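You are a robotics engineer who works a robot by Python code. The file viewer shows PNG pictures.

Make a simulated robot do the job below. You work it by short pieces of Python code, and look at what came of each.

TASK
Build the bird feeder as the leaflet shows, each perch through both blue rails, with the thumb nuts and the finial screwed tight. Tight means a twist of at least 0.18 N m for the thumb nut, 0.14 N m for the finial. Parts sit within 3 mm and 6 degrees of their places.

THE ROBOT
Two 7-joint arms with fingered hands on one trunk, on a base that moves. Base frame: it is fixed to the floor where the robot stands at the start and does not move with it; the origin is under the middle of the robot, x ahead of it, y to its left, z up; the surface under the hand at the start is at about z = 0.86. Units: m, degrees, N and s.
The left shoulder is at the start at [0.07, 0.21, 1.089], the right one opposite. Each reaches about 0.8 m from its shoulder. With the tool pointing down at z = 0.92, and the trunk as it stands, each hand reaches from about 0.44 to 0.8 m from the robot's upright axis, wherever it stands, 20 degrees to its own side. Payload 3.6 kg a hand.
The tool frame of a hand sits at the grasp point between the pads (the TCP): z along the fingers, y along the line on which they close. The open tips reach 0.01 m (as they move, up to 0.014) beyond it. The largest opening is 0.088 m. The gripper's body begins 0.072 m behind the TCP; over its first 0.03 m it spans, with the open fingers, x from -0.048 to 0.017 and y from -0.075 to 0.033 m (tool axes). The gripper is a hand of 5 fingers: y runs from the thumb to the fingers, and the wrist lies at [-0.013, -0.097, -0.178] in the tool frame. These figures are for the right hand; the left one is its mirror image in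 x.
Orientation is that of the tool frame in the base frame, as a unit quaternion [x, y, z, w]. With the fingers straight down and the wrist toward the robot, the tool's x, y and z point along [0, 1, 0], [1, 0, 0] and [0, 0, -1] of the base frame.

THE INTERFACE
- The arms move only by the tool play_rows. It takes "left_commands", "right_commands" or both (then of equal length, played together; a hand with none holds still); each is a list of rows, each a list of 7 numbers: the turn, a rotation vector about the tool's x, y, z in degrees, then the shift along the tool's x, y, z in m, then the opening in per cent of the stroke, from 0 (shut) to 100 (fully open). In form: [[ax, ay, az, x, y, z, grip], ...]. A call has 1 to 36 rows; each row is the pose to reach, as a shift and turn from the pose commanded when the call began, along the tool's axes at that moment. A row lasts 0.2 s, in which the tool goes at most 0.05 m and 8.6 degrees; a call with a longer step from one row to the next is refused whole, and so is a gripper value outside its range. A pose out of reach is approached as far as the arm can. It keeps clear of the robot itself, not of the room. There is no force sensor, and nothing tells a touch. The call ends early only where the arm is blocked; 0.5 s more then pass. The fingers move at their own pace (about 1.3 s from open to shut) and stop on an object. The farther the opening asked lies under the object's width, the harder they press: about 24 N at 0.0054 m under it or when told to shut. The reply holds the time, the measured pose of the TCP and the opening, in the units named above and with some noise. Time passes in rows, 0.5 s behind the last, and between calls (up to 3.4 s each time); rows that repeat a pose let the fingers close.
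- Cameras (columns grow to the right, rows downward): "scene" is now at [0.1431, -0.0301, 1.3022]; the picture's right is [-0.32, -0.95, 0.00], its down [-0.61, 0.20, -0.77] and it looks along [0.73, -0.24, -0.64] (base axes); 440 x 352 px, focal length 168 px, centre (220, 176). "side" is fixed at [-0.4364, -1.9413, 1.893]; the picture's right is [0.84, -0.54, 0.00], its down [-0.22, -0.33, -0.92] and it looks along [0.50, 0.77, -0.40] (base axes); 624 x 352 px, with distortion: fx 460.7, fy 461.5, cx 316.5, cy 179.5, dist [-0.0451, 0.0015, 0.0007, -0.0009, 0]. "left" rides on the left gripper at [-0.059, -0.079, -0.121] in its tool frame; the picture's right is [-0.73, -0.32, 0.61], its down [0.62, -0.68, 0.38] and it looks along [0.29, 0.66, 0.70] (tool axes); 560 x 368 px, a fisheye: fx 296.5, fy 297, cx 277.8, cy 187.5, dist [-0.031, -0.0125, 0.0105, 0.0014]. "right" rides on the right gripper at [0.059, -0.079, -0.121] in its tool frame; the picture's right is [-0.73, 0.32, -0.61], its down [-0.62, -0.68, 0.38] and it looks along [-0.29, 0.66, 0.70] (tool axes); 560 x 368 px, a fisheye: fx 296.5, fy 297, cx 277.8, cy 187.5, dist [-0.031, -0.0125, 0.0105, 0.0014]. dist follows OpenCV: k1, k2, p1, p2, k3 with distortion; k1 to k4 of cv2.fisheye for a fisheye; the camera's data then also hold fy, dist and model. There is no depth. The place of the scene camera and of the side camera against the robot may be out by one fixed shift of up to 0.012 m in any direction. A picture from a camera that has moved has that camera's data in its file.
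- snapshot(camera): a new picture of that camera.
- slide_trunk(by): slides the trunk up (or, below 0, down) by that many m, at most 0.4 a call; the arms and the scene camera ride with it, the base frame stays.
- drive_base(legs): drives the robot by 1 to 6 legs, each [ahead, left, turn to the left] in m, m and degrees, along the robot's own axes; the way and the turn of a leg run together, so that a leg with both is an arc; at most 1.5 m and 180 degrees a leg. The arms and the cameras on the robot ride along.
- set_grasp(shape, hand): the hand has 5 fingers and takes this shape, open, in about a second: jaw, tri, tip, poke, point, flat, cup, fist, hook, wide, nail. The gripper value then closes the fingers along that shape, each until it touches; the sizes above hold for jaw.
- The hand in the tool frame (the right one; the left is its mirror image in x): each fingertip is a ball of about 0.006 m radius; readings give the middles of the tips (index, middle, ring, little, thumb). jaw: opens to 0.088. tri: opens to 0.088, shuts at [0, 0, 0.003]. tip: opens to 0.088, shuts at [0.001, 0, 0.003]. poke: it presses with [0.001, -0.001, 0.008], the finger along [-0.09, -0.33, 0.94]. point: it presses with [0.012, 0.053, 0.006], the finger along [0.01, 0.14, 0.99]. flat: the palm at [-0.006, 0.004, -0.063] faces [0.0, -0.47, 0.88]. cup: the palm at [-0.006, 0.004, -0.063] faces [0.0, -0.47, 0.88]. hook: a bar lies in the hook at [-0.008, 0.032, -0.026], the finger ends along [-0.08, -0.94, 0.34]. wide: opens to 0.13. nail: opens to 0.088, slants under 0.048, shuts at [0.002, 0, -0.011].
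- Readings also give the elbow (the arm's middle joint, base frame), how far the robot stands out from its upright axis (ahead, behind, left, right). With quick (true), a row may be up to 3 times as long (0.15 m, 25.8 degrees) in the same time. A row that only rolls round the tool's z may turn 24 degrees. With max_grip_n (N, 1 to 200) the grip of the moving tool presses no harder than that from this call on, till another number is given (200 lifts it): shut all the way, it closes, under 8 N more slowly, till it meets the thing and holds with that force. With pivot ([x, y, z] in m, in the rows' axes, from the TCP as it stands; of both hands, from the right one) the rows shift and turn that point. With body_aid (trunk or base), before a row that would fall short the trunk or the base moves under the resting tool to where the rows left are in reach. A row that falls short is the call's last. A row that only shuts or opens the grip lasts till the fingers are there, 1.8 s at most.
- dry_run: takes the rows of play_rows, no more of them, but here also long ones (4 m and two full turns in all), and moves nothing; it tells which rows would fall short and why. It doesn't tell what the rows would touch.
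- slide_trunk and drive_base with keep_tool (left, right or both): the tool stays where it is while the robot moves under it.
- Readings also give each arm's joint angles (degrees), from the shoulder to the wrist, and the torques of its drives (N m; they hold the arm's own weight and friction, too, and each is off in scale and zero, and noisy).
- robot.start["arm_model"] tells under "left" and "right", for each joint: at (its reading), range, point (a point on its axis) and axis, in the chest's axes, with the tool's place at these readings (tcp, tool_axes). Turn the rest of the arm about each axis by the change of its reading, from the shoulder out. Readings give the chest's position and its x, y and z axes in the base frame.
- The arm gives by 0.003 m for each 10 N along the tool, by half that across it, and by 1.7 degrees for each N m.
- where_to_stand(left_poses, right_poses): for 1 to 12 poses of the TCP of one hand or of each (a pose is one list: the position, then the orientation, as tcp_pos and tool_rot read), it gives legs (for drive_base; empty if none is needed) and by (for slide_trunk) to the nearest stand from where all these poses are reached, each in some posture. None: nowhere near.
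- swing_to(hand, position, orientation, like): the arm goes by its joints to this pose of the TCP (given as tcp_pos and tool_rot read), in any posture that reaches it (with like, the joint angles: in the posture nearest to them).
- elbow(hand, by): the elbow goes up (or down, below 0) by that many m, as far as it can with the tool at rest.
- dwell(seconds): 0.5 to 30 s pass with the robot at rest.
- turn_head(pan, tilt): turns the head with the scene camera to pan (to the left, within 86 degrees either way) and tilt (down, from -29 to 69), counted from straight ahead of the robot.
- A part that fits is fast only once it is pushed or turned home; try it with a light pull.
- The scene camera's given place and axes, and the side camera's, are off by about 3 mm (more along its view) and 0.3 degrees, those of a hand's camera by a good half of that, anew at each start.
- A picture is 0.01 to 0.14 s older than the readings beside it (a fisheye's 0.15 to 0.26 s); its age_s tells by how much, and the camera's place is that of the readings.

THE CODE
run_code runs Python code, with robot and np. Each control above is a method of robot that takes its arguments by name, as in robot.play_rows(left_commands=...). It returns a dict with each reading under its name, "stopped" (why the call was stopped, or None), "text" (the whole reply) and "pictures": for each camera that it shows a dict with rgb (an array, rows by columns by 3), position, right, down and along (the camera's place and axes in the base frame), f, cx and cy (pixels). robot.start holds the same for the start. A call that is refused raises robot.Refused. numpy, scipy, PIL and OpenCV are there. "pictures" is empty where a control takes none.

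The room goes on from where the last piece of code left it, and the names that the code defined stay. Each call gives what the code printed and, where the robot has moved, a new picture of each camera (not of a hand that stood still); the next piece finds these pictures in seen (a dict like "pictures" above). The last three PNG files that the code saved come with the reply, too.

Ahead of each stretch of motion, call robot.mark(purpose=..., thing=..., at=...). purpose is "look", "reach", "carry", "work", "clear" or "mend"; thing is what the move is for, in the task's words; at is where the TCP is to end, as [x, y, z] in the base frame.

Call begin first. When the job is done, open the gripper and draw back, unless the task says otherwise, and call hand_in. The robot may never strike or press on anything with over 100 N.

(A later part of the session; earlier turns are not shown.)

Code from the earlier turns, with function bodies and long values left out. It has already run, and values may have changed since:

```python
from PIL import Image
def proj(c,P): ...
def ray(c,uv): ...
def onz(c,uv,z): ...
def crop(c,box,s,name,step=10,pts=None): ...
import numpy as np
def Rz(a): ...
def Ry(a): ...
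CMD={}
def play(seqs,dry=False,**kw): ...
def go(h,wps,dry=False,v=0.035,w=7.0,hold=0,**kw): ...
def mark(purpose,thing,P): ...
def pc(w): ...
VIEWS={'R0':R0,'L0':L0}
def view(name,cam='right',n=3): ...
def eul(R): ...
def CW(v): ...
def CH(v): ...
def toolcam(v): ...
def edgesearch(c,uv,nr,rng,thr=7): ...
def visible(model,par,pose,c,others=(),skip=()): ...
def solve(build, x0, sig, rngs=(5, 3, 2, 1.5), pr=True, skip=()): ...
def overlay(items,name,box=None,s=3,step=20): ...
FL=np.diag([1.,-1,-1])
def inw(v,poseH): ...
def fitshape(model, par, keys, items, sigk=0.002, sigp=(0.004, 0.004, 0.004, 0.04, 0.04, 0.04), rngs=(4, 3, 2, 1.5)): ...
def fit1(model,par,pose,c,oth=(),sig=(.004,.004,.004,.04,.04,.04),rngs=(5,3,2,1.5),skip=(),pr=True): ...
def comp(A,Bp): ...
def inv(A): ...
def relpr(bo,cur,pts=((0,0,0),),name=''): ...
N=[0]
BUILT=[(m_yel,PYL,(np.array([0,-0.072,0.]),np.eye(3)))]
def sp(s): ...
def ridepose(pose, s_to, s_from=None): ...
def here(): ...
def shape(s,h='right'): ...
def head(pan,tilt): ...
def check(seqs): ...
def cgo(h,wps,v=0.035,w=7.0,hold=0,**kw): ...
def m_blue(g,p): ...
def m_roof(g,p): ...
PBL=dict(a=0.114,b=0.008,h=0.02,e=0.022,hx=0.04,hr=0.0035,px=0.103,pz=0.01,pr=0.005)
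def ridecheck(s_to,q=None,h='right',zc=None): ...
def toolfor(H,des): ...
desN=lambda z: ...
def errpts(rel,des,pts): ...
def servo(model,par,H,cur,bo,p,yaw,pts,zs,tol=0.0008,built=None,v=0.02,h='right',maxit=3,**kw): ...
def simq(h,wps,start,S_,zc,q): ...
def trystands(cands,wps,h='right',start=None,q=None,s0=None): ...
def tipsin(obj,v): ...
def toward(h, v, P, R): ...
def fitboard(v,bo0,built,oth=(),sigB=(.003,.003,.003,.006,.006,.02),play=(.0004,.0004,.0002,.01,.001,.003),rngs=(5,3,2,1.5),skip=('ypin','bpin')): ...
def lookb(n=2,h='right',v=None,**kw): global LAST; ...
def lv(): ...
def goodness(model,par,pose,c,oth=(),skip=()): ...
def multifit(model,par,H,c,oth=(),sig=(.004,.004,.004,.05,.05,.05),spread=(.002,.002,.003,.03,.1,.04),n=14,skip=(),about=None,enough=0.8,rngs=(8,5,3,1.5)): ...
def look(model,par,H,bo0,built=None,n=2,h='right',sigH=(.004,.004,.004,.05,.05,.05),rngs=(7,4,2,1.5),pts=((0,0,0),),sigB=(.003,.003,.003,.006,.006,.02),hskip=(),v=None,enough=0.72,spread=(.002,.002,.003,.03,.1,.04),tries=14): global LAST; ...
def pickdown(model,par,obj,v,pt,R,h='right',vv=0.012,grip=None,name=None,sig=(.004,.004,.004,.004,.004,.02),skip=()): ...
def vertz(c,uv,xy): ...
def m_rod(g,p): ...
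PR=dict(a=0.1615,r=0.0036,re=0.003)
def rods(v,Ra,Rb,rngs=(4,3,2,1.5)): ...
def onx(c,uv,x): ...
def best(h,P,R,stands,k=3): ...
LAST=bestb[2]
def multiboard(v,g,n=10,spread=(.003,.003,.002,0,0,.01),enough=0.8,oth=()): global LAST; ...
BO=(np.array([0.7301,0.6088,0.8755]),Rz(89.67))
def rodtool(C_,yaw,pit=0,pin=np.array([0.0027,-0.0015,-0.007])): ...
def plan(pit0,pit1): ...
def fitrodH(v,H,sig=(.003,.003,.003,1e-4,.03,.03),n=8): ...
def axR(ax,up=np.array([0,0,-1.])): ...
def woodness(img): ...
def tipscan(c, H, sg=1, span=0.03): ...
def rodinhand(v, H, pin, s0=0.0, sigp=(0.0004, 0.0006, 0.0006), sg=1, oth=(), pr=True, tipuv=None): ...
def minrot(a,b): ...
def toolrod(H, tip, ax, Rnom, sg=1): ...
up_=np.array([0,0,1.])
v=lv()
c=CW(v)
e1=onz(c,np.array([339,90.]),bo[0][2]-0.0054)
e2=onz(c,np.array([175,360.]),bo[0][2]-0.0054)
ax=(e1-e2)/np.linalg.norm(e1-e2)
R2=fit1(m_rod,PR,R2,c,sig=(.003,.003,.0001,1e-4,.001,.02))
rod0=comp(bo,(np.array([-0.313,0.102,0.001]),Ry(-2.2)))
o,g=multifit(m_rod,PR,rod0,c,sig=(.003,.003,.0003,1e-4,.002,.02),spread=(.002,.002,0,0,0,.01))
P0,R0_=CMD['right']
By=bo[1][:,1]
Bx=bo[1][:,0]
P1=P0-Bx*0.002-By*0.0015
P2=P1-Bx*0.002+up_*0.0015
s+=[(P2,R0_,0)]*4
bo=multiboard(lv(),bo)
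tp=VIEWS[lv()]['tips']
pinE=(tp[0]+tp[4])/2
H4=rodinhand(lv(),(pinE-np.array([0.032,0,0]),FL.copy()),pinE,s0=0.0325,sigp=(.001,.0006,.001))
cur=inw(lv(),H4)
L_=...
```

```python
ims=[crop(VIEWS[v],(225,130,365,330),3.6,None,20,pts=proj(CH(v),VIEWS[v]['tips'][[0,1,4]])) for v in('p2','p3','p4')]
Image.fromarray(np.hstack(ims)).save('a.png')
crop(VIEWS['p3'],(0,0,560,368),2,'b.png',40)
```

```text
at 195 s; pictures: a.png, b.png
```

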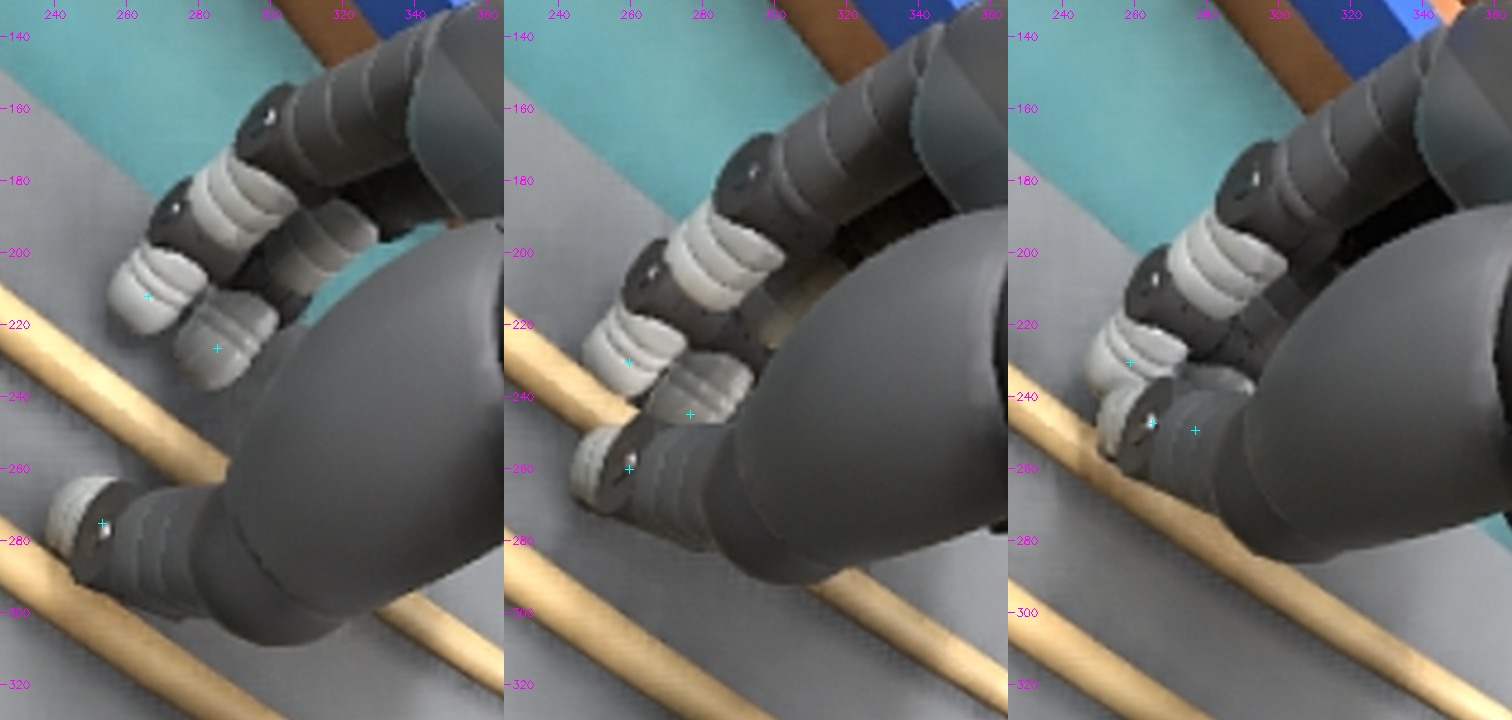

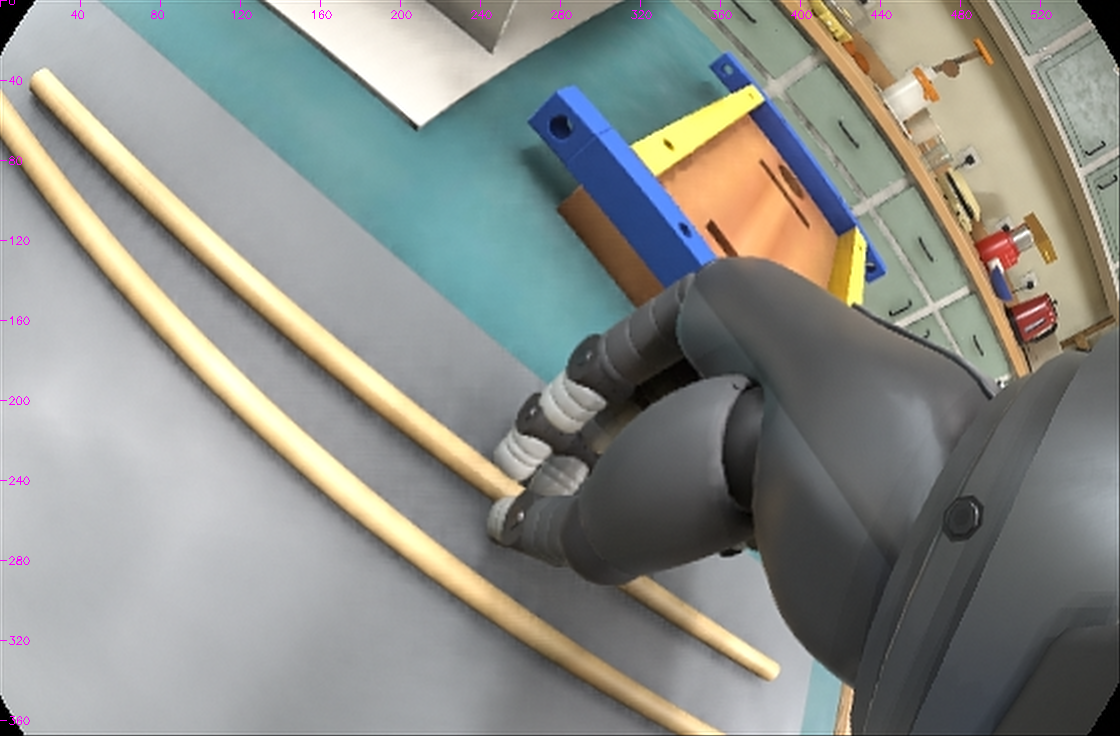

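```python
src='''
def rodpose(tip,tail):
    ax=(tip-tail)/np.linalg.norm(tip-tail); return tip-ax*PR['a'],axR(ax,np.array([0,0,1.]))
def onbx(c,bo,uv,x):
    o=(c['position']-bo[0])@bo[1]; d=ray(c,np.array(uv,float))@bo[1]; return o+d*(x-o[0])/d[0]
def fitrodB(v,bo,tip,tail,sigtip=(.003,.003,.003),sigtail=(.003,.0002),rngs=(4,3,2,1.5),oth=None,skip=()):
    # ends in the board frame; the tail keeps the length
    c=CW(v); oth=[(m,p,comp(bo,po)) for m,p,po in BUILT] if oth is None else oth
    def ends(x):
        t=np.array(tip)+x[:3]; ty,tz=tail[0]+x[3],tail[1]+x[4]
        return t,np.array([t[0]-np.sqrt((2*PR['a'])**2-(t[1]-ty)**2-(t[2]-tz)**2),ty,tz])
    def build(x): return [(m_rod,PR,comp(bo,rodpose(*ends(x))),c,oth)]
    x,sd=solve(build,np.zeros(5),list(sigtip)+list(sigtail),rngs,False,skip); t,e=ends(x); it=build(x)
    print(v,'tip',(t*1000).round(1),'tail',(e*1000).round(1),'sd',(sd*1000).round(1),'good %.2f'%goodness(*it[0]))
    return t,e,it
'''
open('/workdir/lib13.py','a').write(src); exec(src)
v=lv(); c=CW(v)
for x in(-0.151,-0.155,-0.16): print(onbx(c,bo,(98.5,44),x)*1000)
for z in(-0.003,): print(comp(inv(bo),(onz(c,np.array([420,349.]),bo[0][2]+z),np.eye(3)))[0]*1000)
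t0=onbx(c,bo,(98.5,44),-0.153)
t,e,it=fitrodB(v,bo,t0,(0.108,-0.0054),rngs=(7,4,2,1.5))
rel=comp(inv(bo),toolcam(v)); print('tips',((VIEWS[v]['tips'][[0,4]]@rel[1].T+rel[0])*1000).round(1)); print('rod at pinch',(t+(e-t)*0.128/0.324)*1000)
overlay(it,'a.png',(60,20,440,368),2.7)
```

```text
[-151.           86.43496563   13.73620783]
[-155.           90.15036498   19.53939327]
[-160.           94.79461416   26.79337506]
[-441.61012517  106.82586323   -5.59377274]
v44 tip [-155.3   91.5   21.8] tail [-477.6  109.6   -5.4] sd [1.2 1.1 1.7 0.2 0.2] good 0.71
tips [[-279.1   97.7    2.2]
 [-280.9  104.8    4.1]]
rod at pinch [-282.64074397   98.68897501   11.0534952 ]
at 195 s; pictures: a.png
```

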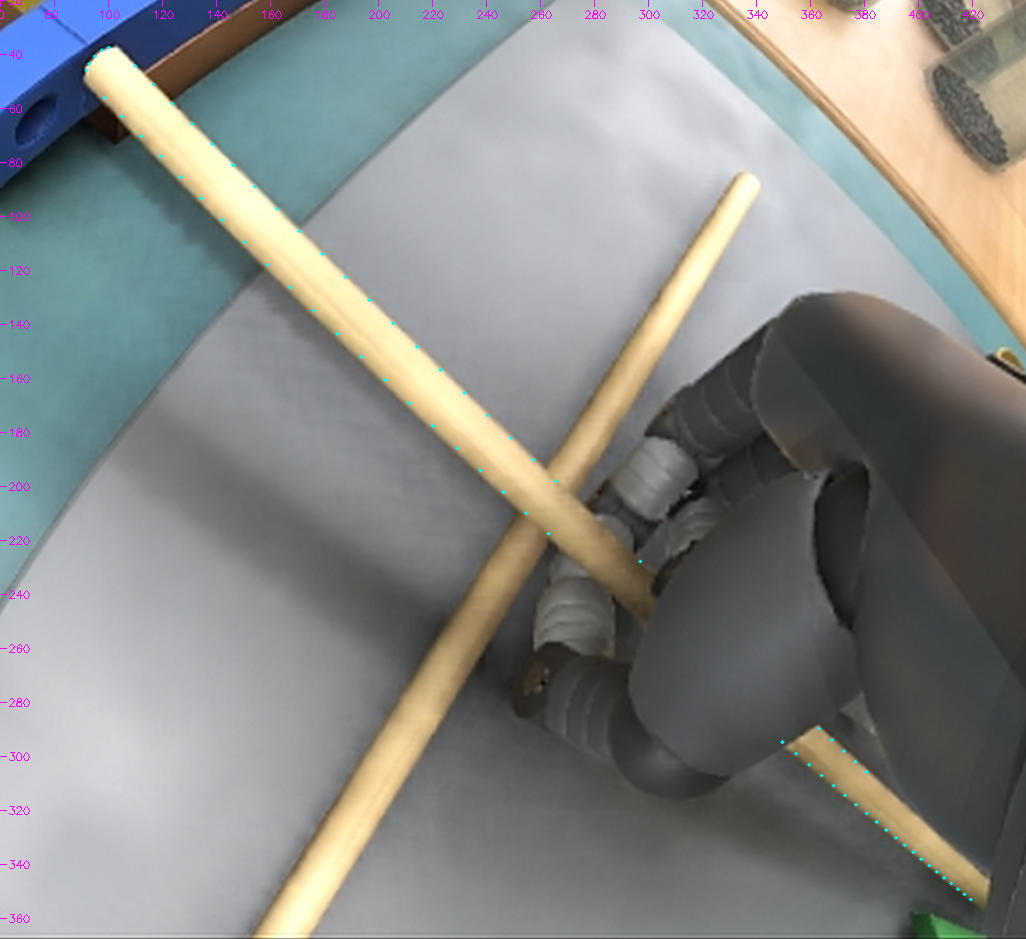

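```python
P0,R0_=CMD['right']; By=bo[1][:,1]; Bx=bo[1][:,0]
P1=P0+By*0.004-Bx*0.001; P2=P1+up_*0.0035
mark('mend','perch (regrip, it rode up on the nails)',P2)
s=[(P0+(P1-P0)*0.5,R0_,0),(P1,R0_,0)]+[(P1,R0_,pc(0.016))]*5+[(P2,R0_,pc(0.016))]*4
play({'right':s})
N[0]+=1; v=lv(); view(v,'right',3); bo=multiboard(v,bo)
crop(VIEWS[v],(0,0,440,368),2.4,'a.png',20)
def pinB(v,bo):
    rel=comp(inv(bo),toolcam(v)); tp=VIEWS[v]['tips'][[0,1,4]]@rel[1].T+rel[0]; print('   tips',(tp*1000).round(1).tolist()); return rel,tp
pinB(v,bo)
t,e,it=fitrodB(v,bo,(-0.156,0.102,0.0075),(0.109,-0.0054),sigtip=(.004,.004,.0005),rngs=(8,5,3,1.5)); overlay(it+LAST,'b.png',(30,25,130,105),10)
```

```text
right P [0.6218 0.3294 0.8713] ypr [-0.56 -9.74  1.84] err mm [-1.6  2.1  0.2] open 0.0164 
   q [12.4, 110.7, -64.5, 120.4, 40.2, -42.3, 123.1] tq [2.8, 11.56, 3.2, -0.56, -0.16, -0.17, 0.07] elbow [0.521 0.142 1.299] clear {'leaf': 0.101, 'table': 0.1}
   stand [ 0.029  0.269 68.5  ] chest z 1.2157 t 197.5
   board [0.7306 0.6098 0.8722] [89.33  0.5   0.01] good 0.85 tries 1
   tips [[-281.5, 89.0, 0.8], [-292.1, 102.1, 33.0], [-281.6, 117.8, 7.2]]
v45 tip [-155.5  102.1    7.5] tail [-479.1  108.5   -5.4] sd [0.4 0.3 0.5 0.3 0.2] good 0.25
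at 198 s; pictures: scene, right, side, a.png, b.png
```

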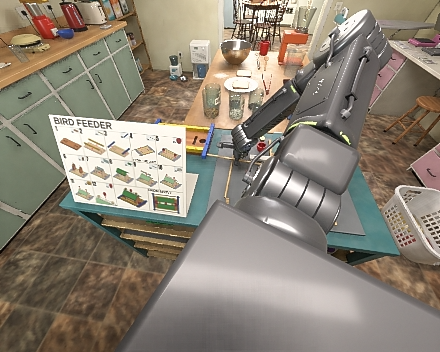

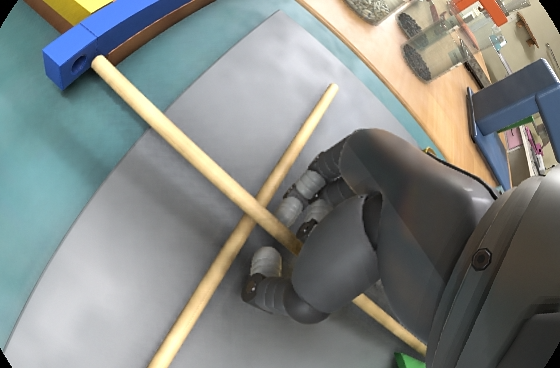

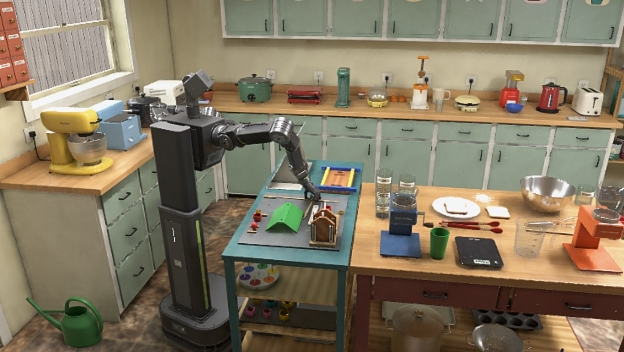

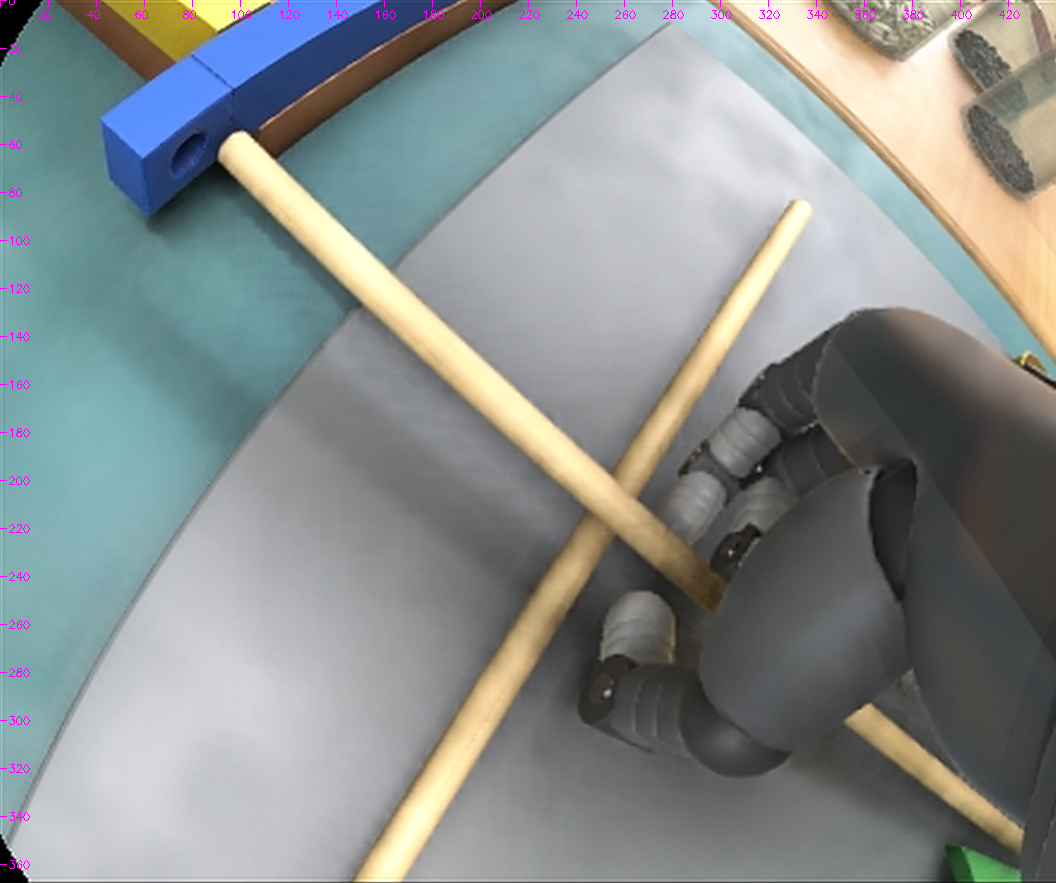

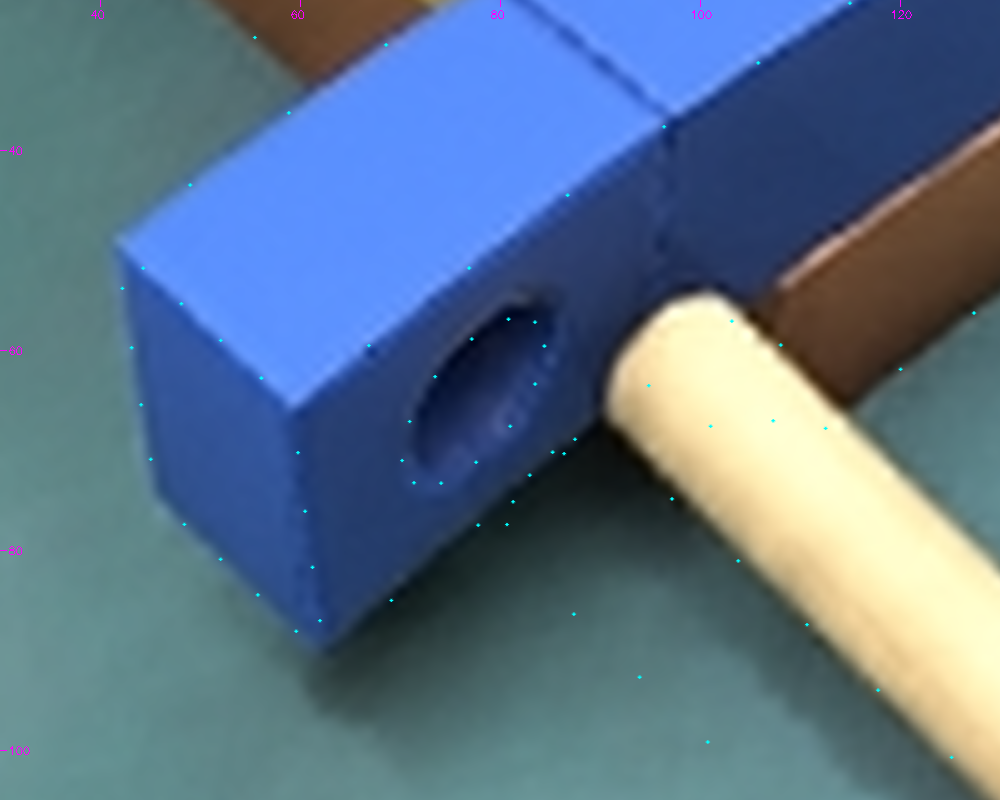

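```python
src='''
def quiet(f,*a,**k):
    import io,contextlib
    with contextlib.redirect_stdout(io.StringIO()): return f(*a,**k)
def boardlev(v,g=None,sigB=(.003,.003,.003,.003,.003,.008),oth=()):
    # board held level, started from the best of several guesses
    global LAST
    b=quiet(multiboard,v,BO if g is None else g,oth=oth)
    piv=toolcam(v)[0]; near=comp(inv(b),(piv,np.eye(3)))[0]; near=np.clip(near,[-.15,-.11,0],[.15,.11,0]); R=BO[1]; g0=(b[0]+b[1]@near-R@near,R)
    b,LAST=quiet(fitboard,v,g0,BUILT,oth,sigB=sigB,rngs=(3,2,1.5)); ok=tot=0
    for i in LAST:
        nv=visible(*i)[2].sum()
        if nv>5: ok+=goodness(*i)*nv; tot+=nv
    print('   board',b[0].round(4),eul(b[1]).round(2),'good %.2f'%(ok/tot),'n',tot); return b
'''
open('/workdir/lib13.py','a').write(src); exec(src)
for vv in('v43','v44','v45'):
    bo=boardlev(vv); pinB(vv,bo); print(toolcam(vv)[0].round(4),VIEWS[vv]['tcp'][0].round(4))
v='v45'; c=CW(v)
t0=comp(inv(bo),(onz(c,np.array([97,61.5]),bo[0][2]+0.0072),np.eye(3)))[0]; print(t0)
t,e,it=fitrodB(v,bo,t0,(0.107,-0.0054),sigtip=(.004,.004,.0005),rngs=(8,5,3,1.5)); overlay(it+LAST,'b.png',(30,25,130,105),10); print('rod at pinch',(t+(e-t)*0.128/0.324)*1000)
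overlay(it,'a.png',(60,20,440,368),2.7)
```

```text
board [0.7317 0.6119 0.8734] [89.4   0.05  0.  ] good 0.87 n 75
   tips [[-276.6, 87.5, 0.9], [-287.6, 100.4, 30.9], [-277.9, 116.8, 5.3]]
[0.6256 0.3341 0.8657] [0.625  0.3332 0.8663]
   board [0.7298 0.6116 0.8746] [89.47  0.06  0.03] good 0.89 n 73
   tips [[-278.7, 97.8, 2.6], [-291.2, 96.8, 39.2], [-280.6, 104.9, 4.5]]
[0.6261 0.3304 0.8664] [0.6258 0.3301 0.8666]
   board [0.7303 0.6099 0.8731] [89.42  0.08  0.04] good 0.86 n 73
   tips [[-281.5, 89.2, 1.9], [-291.8, 102.3, 34.2], [-281.4, 117.9, 8.4]]
[0.6224 0.328  0.8686] [0.6218 0.3294 0.8713]
[-0.15351604  0.09219491  0.00692351]
v45 tip [-152.3   92.3    7.1] tail [-475.6  110.4   -5.4] sd [0.4 0.3 0.5 0.2 0.2] good 0.62
rod at pinch [-280.05554172   99.46499057    2.17204992]
at 198 s; pictures: b.png, a.png
```

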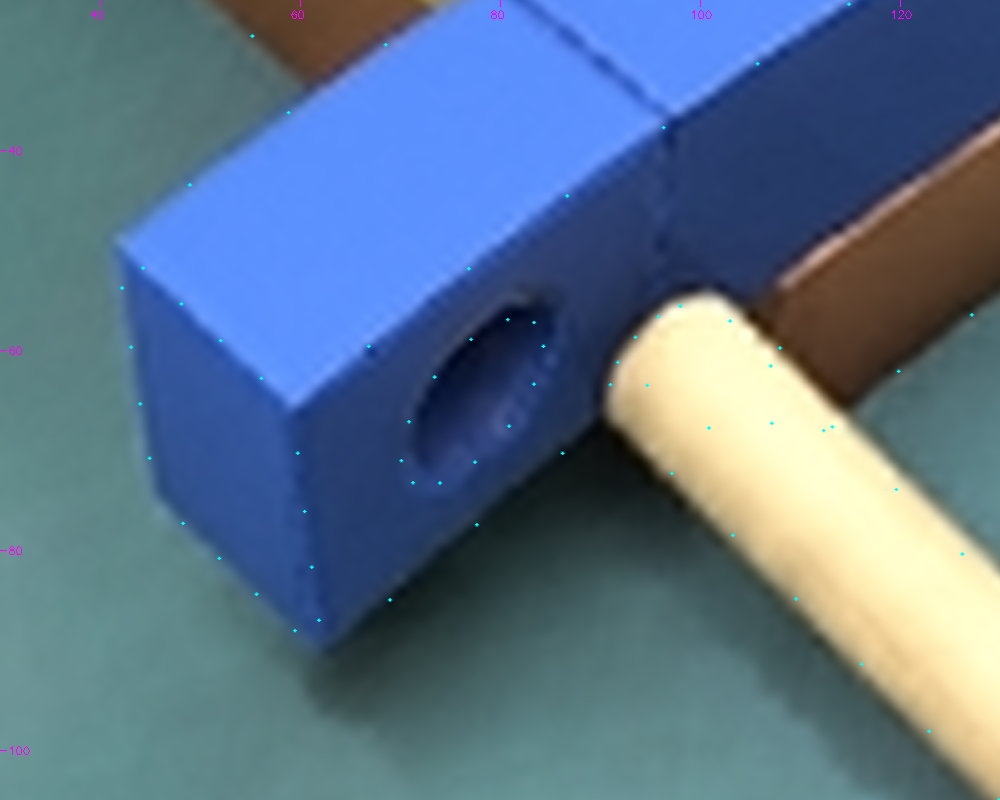

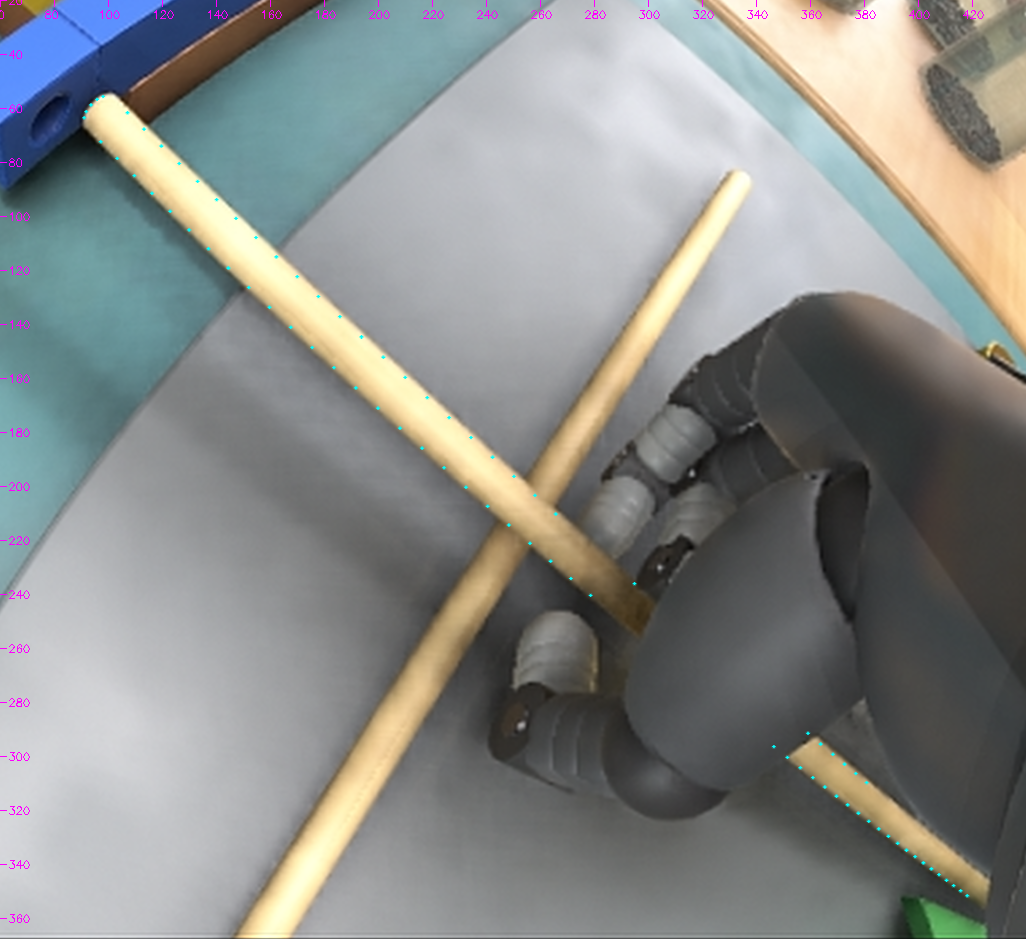

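```python
P0,R0_=CMD['right']; By=BO[1][:,1]; Bx=BO[1][:,0]
P1=P0+By*0.0006+up_*0.0018
mark('work','perch (into the right blue rail)',P1+Bx*0.11)
play({'right':[(P1,R0_,pc(0.016))]+[(P1,R0_,0)]*8},max_grip_n=5)
N[0]+=1; v=lv(); view(v,'right',3); bo=boardlev(v); pinB(v,bo)
crop(VIEWS[v],(0,0,440,368),2.4,'a.png',20); overlay(LAST,'b.png',(30,25,130,105),10)
```

```text
right P [0.6225 0.3305 0.8714] ypr [-0.56 -9.74  1.84] err mm [-0.3  3.2 -1.5] open 0.0036 
   q [12.5, 110.8, -64.3, 120.5, 40.5, -42.4, 122.9] tq [3.13, 11.44, 3.57, -0.39, -0.22, -0.1, 0.11] elbow [0.52  0.143 1.3  ] clear {'leaf': 0.1, 'table': 0.101}
   stand [ 0.029  0.269 68.5  ] chest z 1.2157 t 200.0
   board [0.7312 0.6111 0.8725] [89.3   0.06  0.06] good 0.93 n 76
   tips [[-280.8, 96.8, 7.2], [-291.9, 98.6, 44.7], [-281.3, 112.7, 10.5]]
at 200 s; pictures: scene, right, side, a.png, b.png
```

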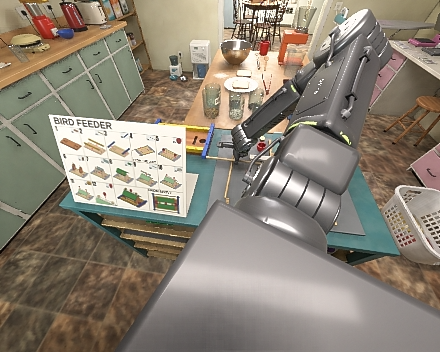

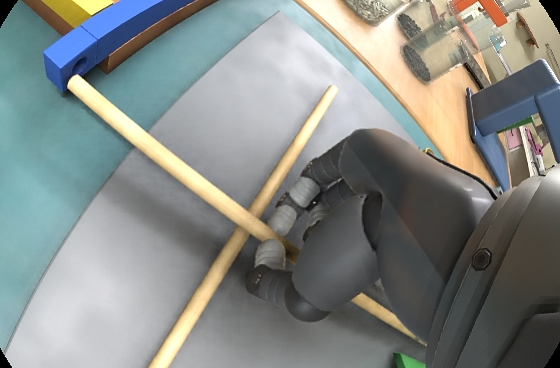

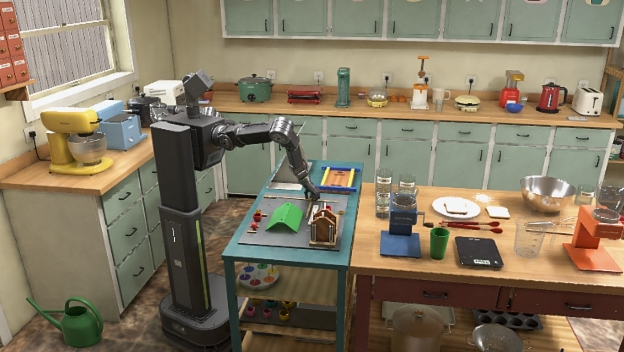

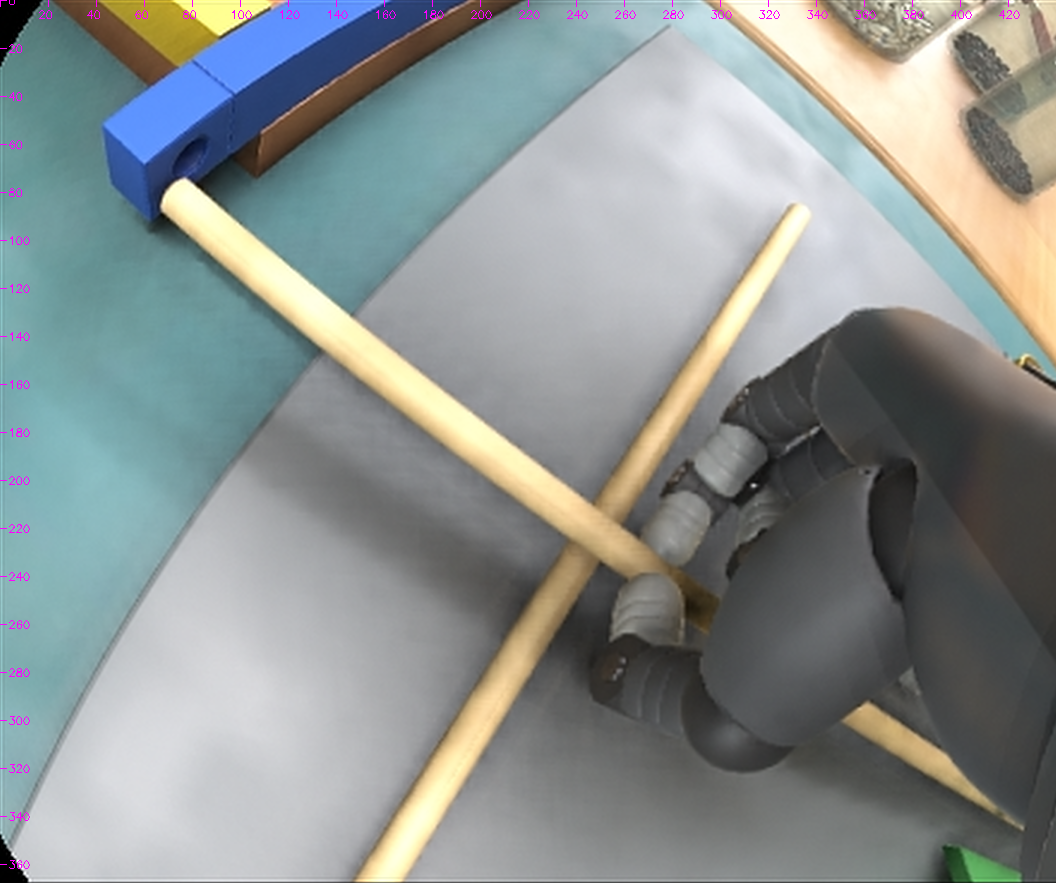

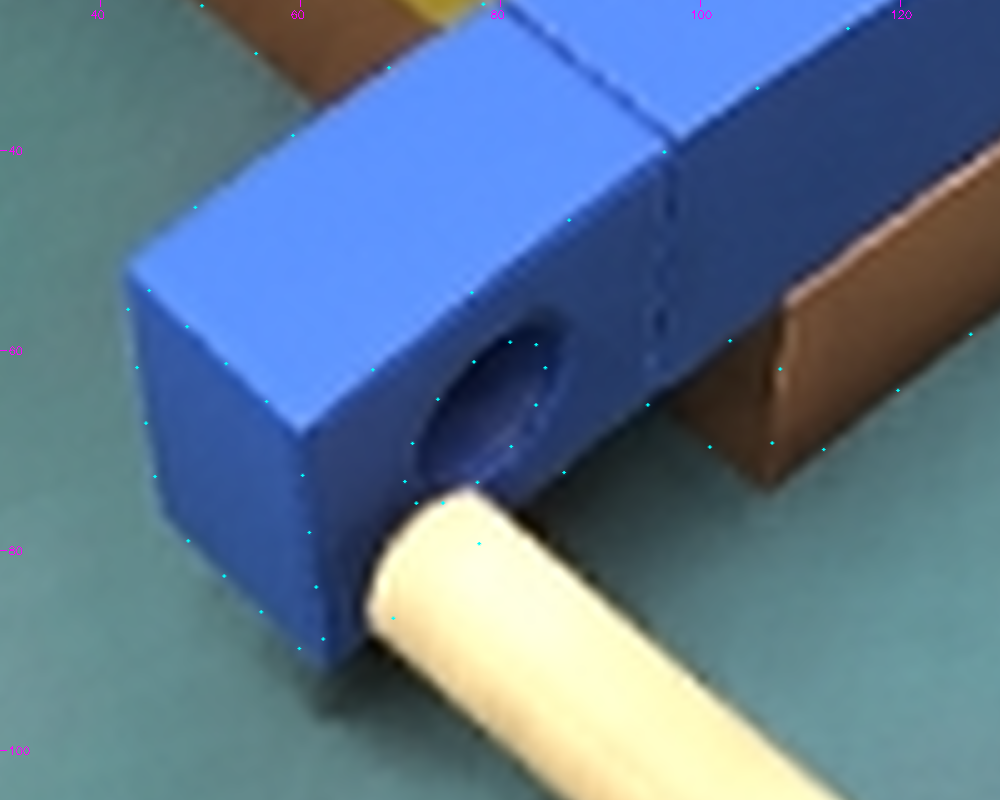

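```python
c=CW(v)
t0=comp(inv(bo),(onz(c,np.array([74,82.]),bo[0][2]+0.0072),np.eye(3)))[0]; print(t0)
t,e,it=fitrodB(v,bo,t0,(0.101,-0.0054),sigtip=(.004,.004,.0005),rngs=(8,5,3,1.5)); overlay(it+LAST,'b.png',(30,25,130,105),10); print('rod at pinch',(t+(e-t)*0.128/0.324)*1000)
overlay(it,'a.png',(60,20,440,368),2.7)
print(PBL,BUILT[2][2],BUILT[3][2])
# the hole itself, from the pictures where it is free
for vv in('v44','v45'):
    b_=quiet(boardlev,vv); it_=[i for i in LAST if i[0] is m_blue and visible(*i)[2].sum()>20][0]
    bb=fitshape(m_blue,PBL,['pr','px','pz','h','a'],[(it_[2],it_[3],it_[4])],sigk=0.001,sigp=(.001,.001,.001,.005,.005,.005))
```

```text
[-0.15305008  0.10808116  0.00694445]
v46 tip [-151.2  107.7    7.1] tail [-474.8   98.6   -5.4] sd [0.4 0.3 0.5 0.2 0.2] good 0.56
rod at pinch [-279.04914374  104.08111086    2.18985321]
{'a': 0.114, 'b': 0.008, 'h': 0.02, 'e': 0.022, 'hx': 0.04, 'hr': 0.0037, 'px': 0.103, 'pz': 0.01, 'pr': 0.0048} (array([0.142, 0.   , 0.   ]), array([[ 0.,  1.,  0.],
       [-1.,  0., -0.],
       [-0.,  0.,  1.]])) (array([-0.142,  0.   ,  0.   ]), array([[ 0.,  1.,  0.],
       [-1.,  0., -0.],
       [-0.,  0.,  1.]]))
   fit n/med px: [(48, 0.1)]
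{'pr': (4.9, 0.16), 'px': (102.43, 0.62), 'pz': (10.25, 0.34), 'h': (19.81, 0.3), 'a': (114.29, 0.59)}
   fit n/med px: [(47, 0.12)]
{'pr': (5.14, 0.2), 'px': (102.43, 0.62), 'pz': (9.7, 0.4), 'h': (19.8, 0.34), 'a': (114.26, 0.59)}
at 200 s; pictures: b.png, a.png
```

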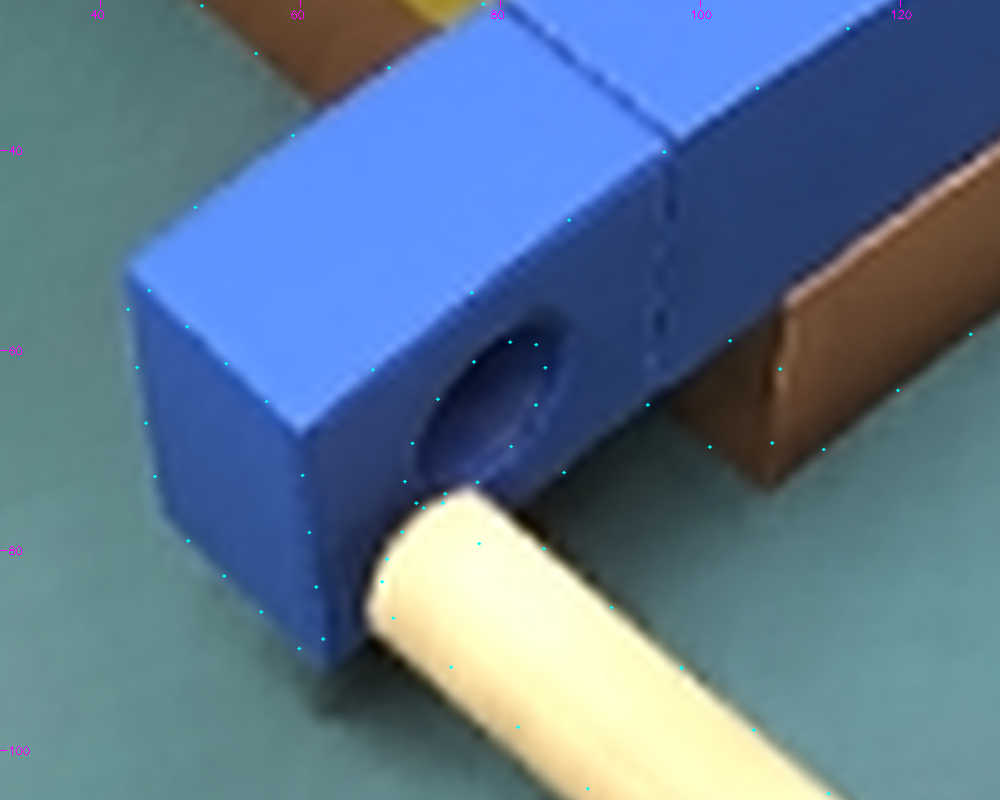

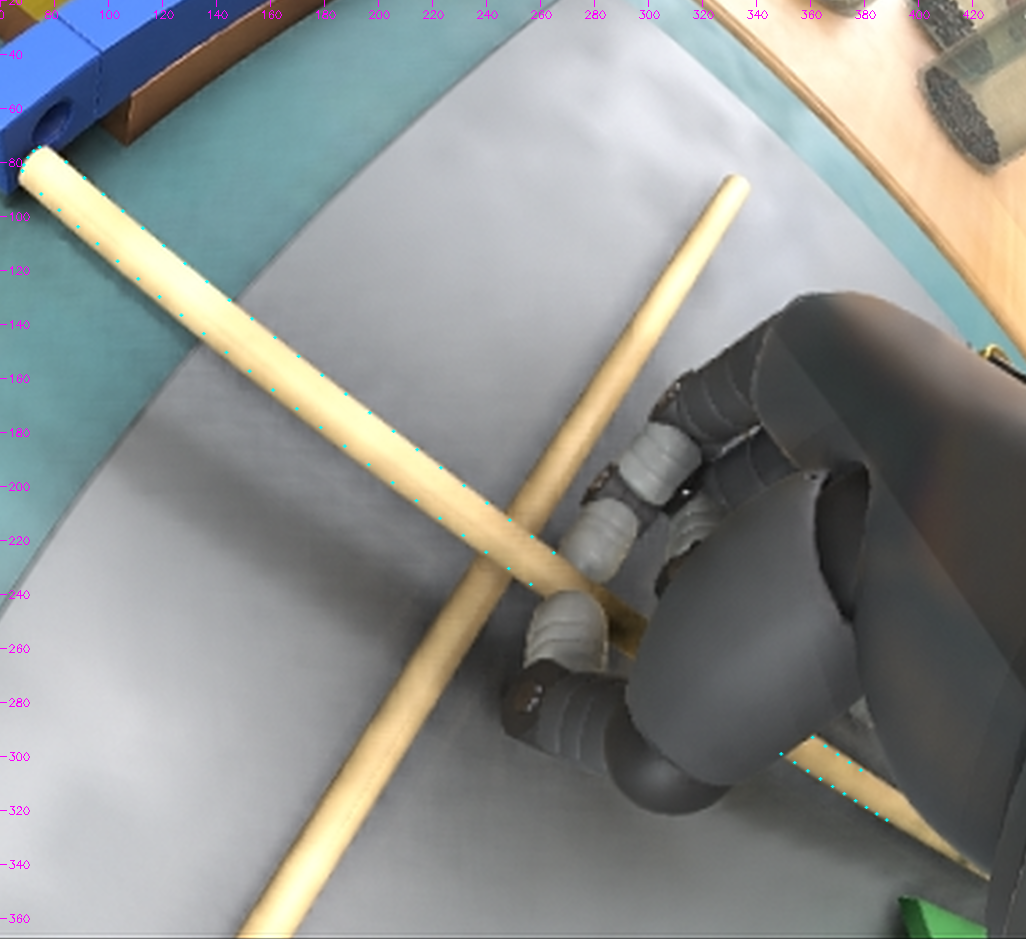

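```python
PBL['px']=0.1022; PBL['pr']=0.005
P0,R0_=CMD['right']
P1=P0-up_*0.002-Bx*0.0008; P2=P0+up_*0.0008-Bx*0.0012-By*0.002; P3=P0+up_*0.0012-Bx*0.0012-By*0.0052
play({'right':[(P1,R0_,0)]*2+[(P2,R0_,0)]+[(P3,R0_,0)]*5})
def lookrod(t,e,box=(30,25,130,105),sigtip=(.001,.003,.003),sigtail=(.004,.0003),s=10):
    global bo,v
    N[0]+=1; v=lv(); view(v,'right',3); bo=boardlev(v); pinB(v,bo); best=None
    for dy,dz in[(0,0),(.003,0),(-.003,0),(0,.004),(0,-.004),(.006,0),(-.006,0)]:
        r=quiet(fitrodB,v,bo,np.array(t)+[0,dy,dz],(e[1],e[2]),sigtip=sigtip,sigtail=sigtail,rngs=(8,5,3,1.5))
        uv,nr,V=visible(*r[2][0]); d,ok,_=edgesearch(VIEWS[v],uv[V],nr[V],2.5); g=np.mean(ok&(abs(d)<1.3))
        if best is None or g>best[0]: best=(g,r)
    t,e,it=best[1]; print(v,'tip',(t*1000).round(1),'tail',(e*1000).round(1),'good %.2f'%best[0]); overlay(it+LAST,'b.png',box,s); return t,e,it
t,e,it=lookrod((-0.1524,0.1025,0.0095),(0,0.095,-0.0054)); crop(VIEWS[v],(0,0,440,368),2.4,'a.png',20)
```

```text
right P [0.6274 0.3276 0.8733] ypr [-0.56 -9.74  1.84] err mm [-0.5  1.5 -0.8] open 0.0036 
   q [12.3, 111.2, -64.4, 119.7, 41.2, -41.4, 122.0] tq [3.12, 11.09, 3.27, -0.4, -0.21, -0.13, 0.17] elbow [0.52  0.14  1.304] clear {'leaf': 0.105, 'table': 0.102}
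   stand [ 0.029  0.269 68.5  ] chest z 1.2157 t 201.7
   board [0.7303 0.6111 0.8744] [89.4   0.06  0.04] good 0.91 n 77
   tips [[-282.8, 92.0, 8.3], [-293.8, 93.8, 45.9], [-283.3, 107.9, 11.7]]
v47 tip [-154.   101.8   11.1] tail [-477.6   96.7   -5.4] good 0.81
at 202 s; pictures: scene, right, side, b.png, a.png
```

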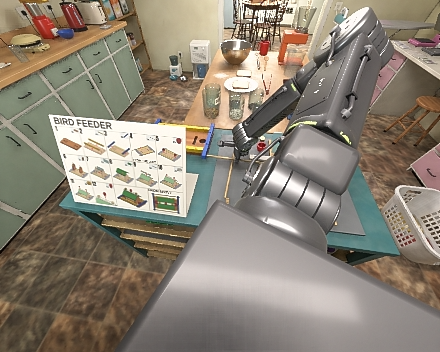

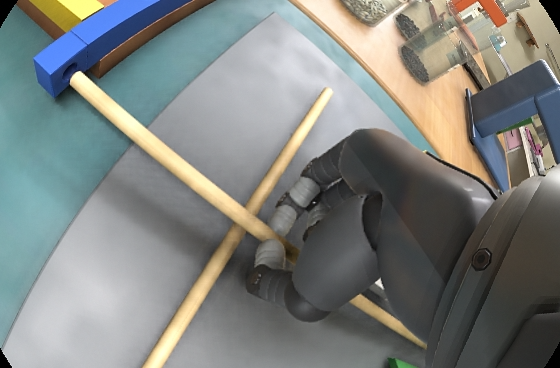

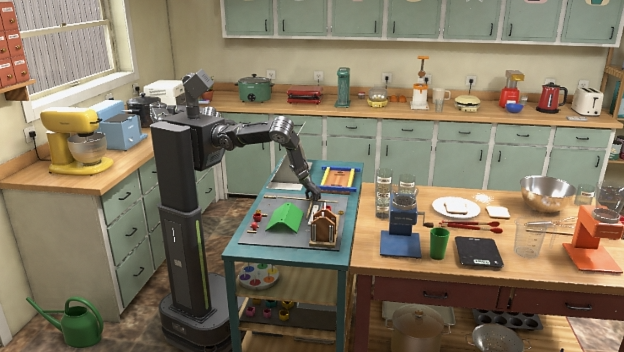

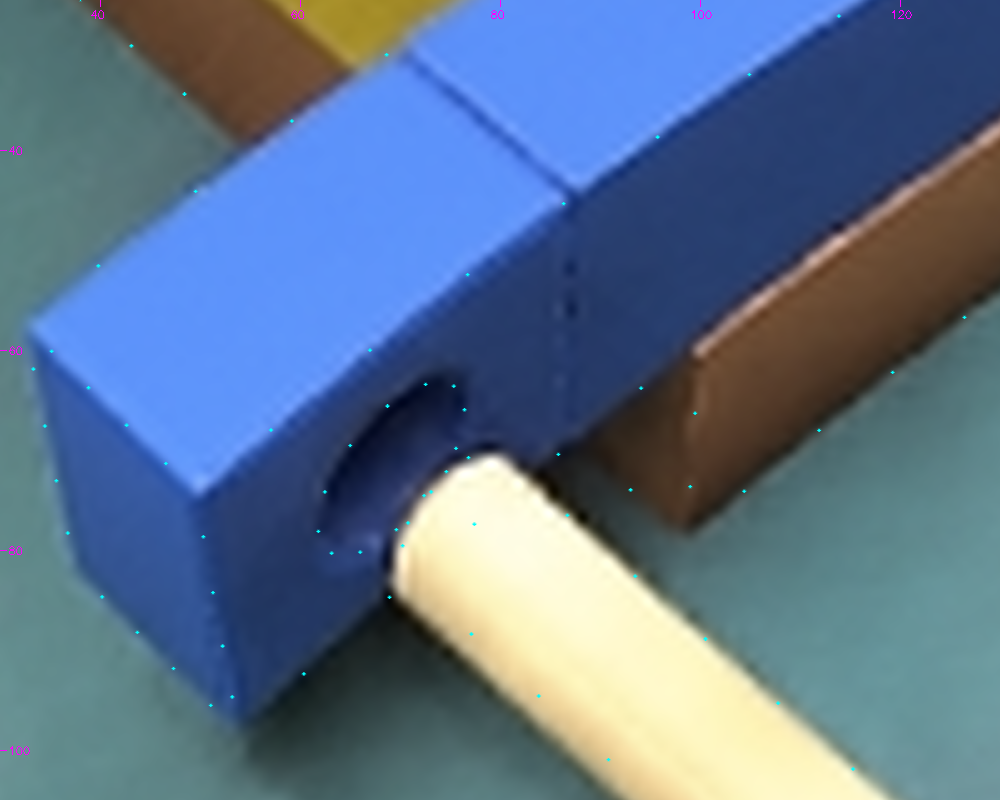

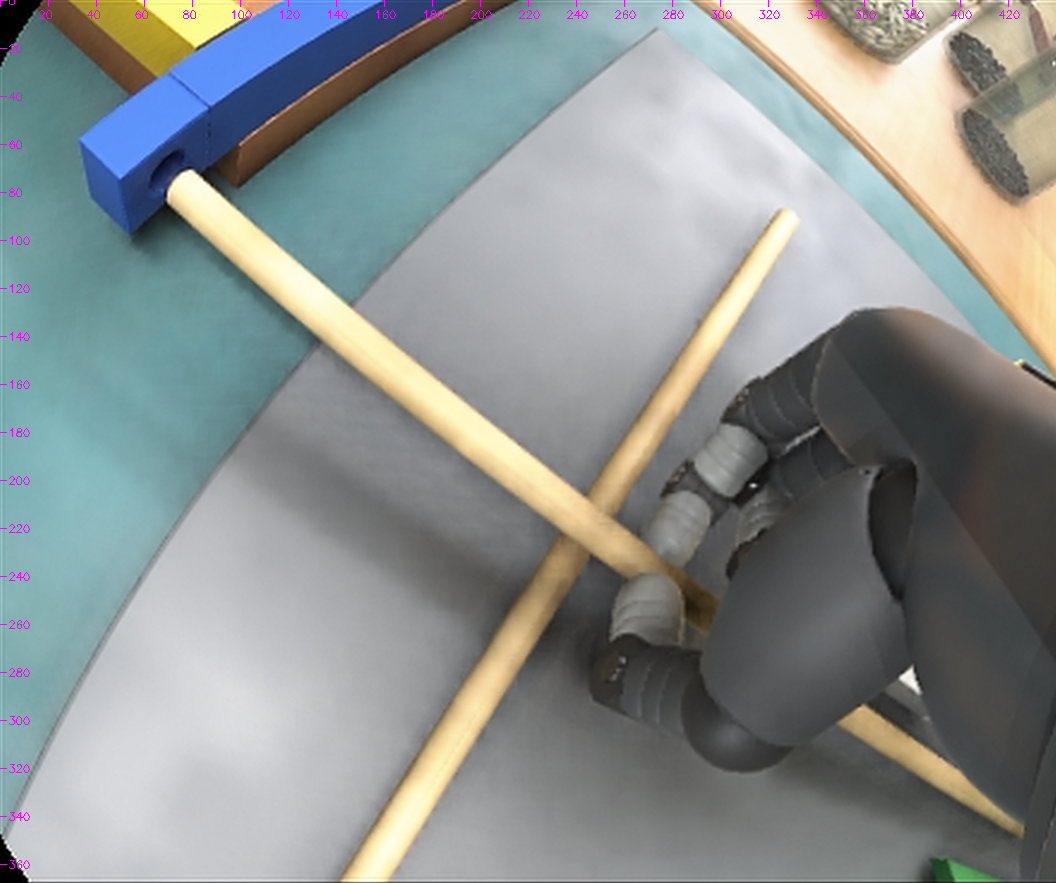

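```python
P0,R0_=CMD['right']; P1=P0+Bx*0.008+By*0.0004
go('right',[(P1,R0_,0,0.0025)],hold=3)
t,e,it=lookrod(t+[0.008,0,-0.001],e+[0.008,0,0]); crop(VIEWS[v],(0,0,440,368),2.4,'a.png',20)
```

```text
right P [0.6271 0.3356 0.8731] ypr [-0.56 -9.74  1.84] err mm [-0.5  1.5 -1. ] open 0.0036 
   q [12.3, 110.2, -62.8, 119.4, 42.4, -42.9, 121.0] tq [3.58, 10.71, 3.55, -0.51, -0.22, -0.14, 0.1] elbow [0.521 0.141 1.298] clear {'leaf': 0.1, 'table': 0.102}
   stand [ 0.029  0.269 68.5  ] chest z 1.2157 t 203.6
   board [0.7306 0.6115 0.8765] [89.22  0.07  0.08] good 0.90 n 97
   tips [[-274.5, 91.3, 6.9], [-285.6, 93.1, 44.5], [-275.0, 107.1, 10.3]]
v48 tip [-146.1  104.5   15.4] tail [-469.4   95.7   -5.3] good 0.98
at 204 s; pictures: scene, right, side, b.png, a.png
```

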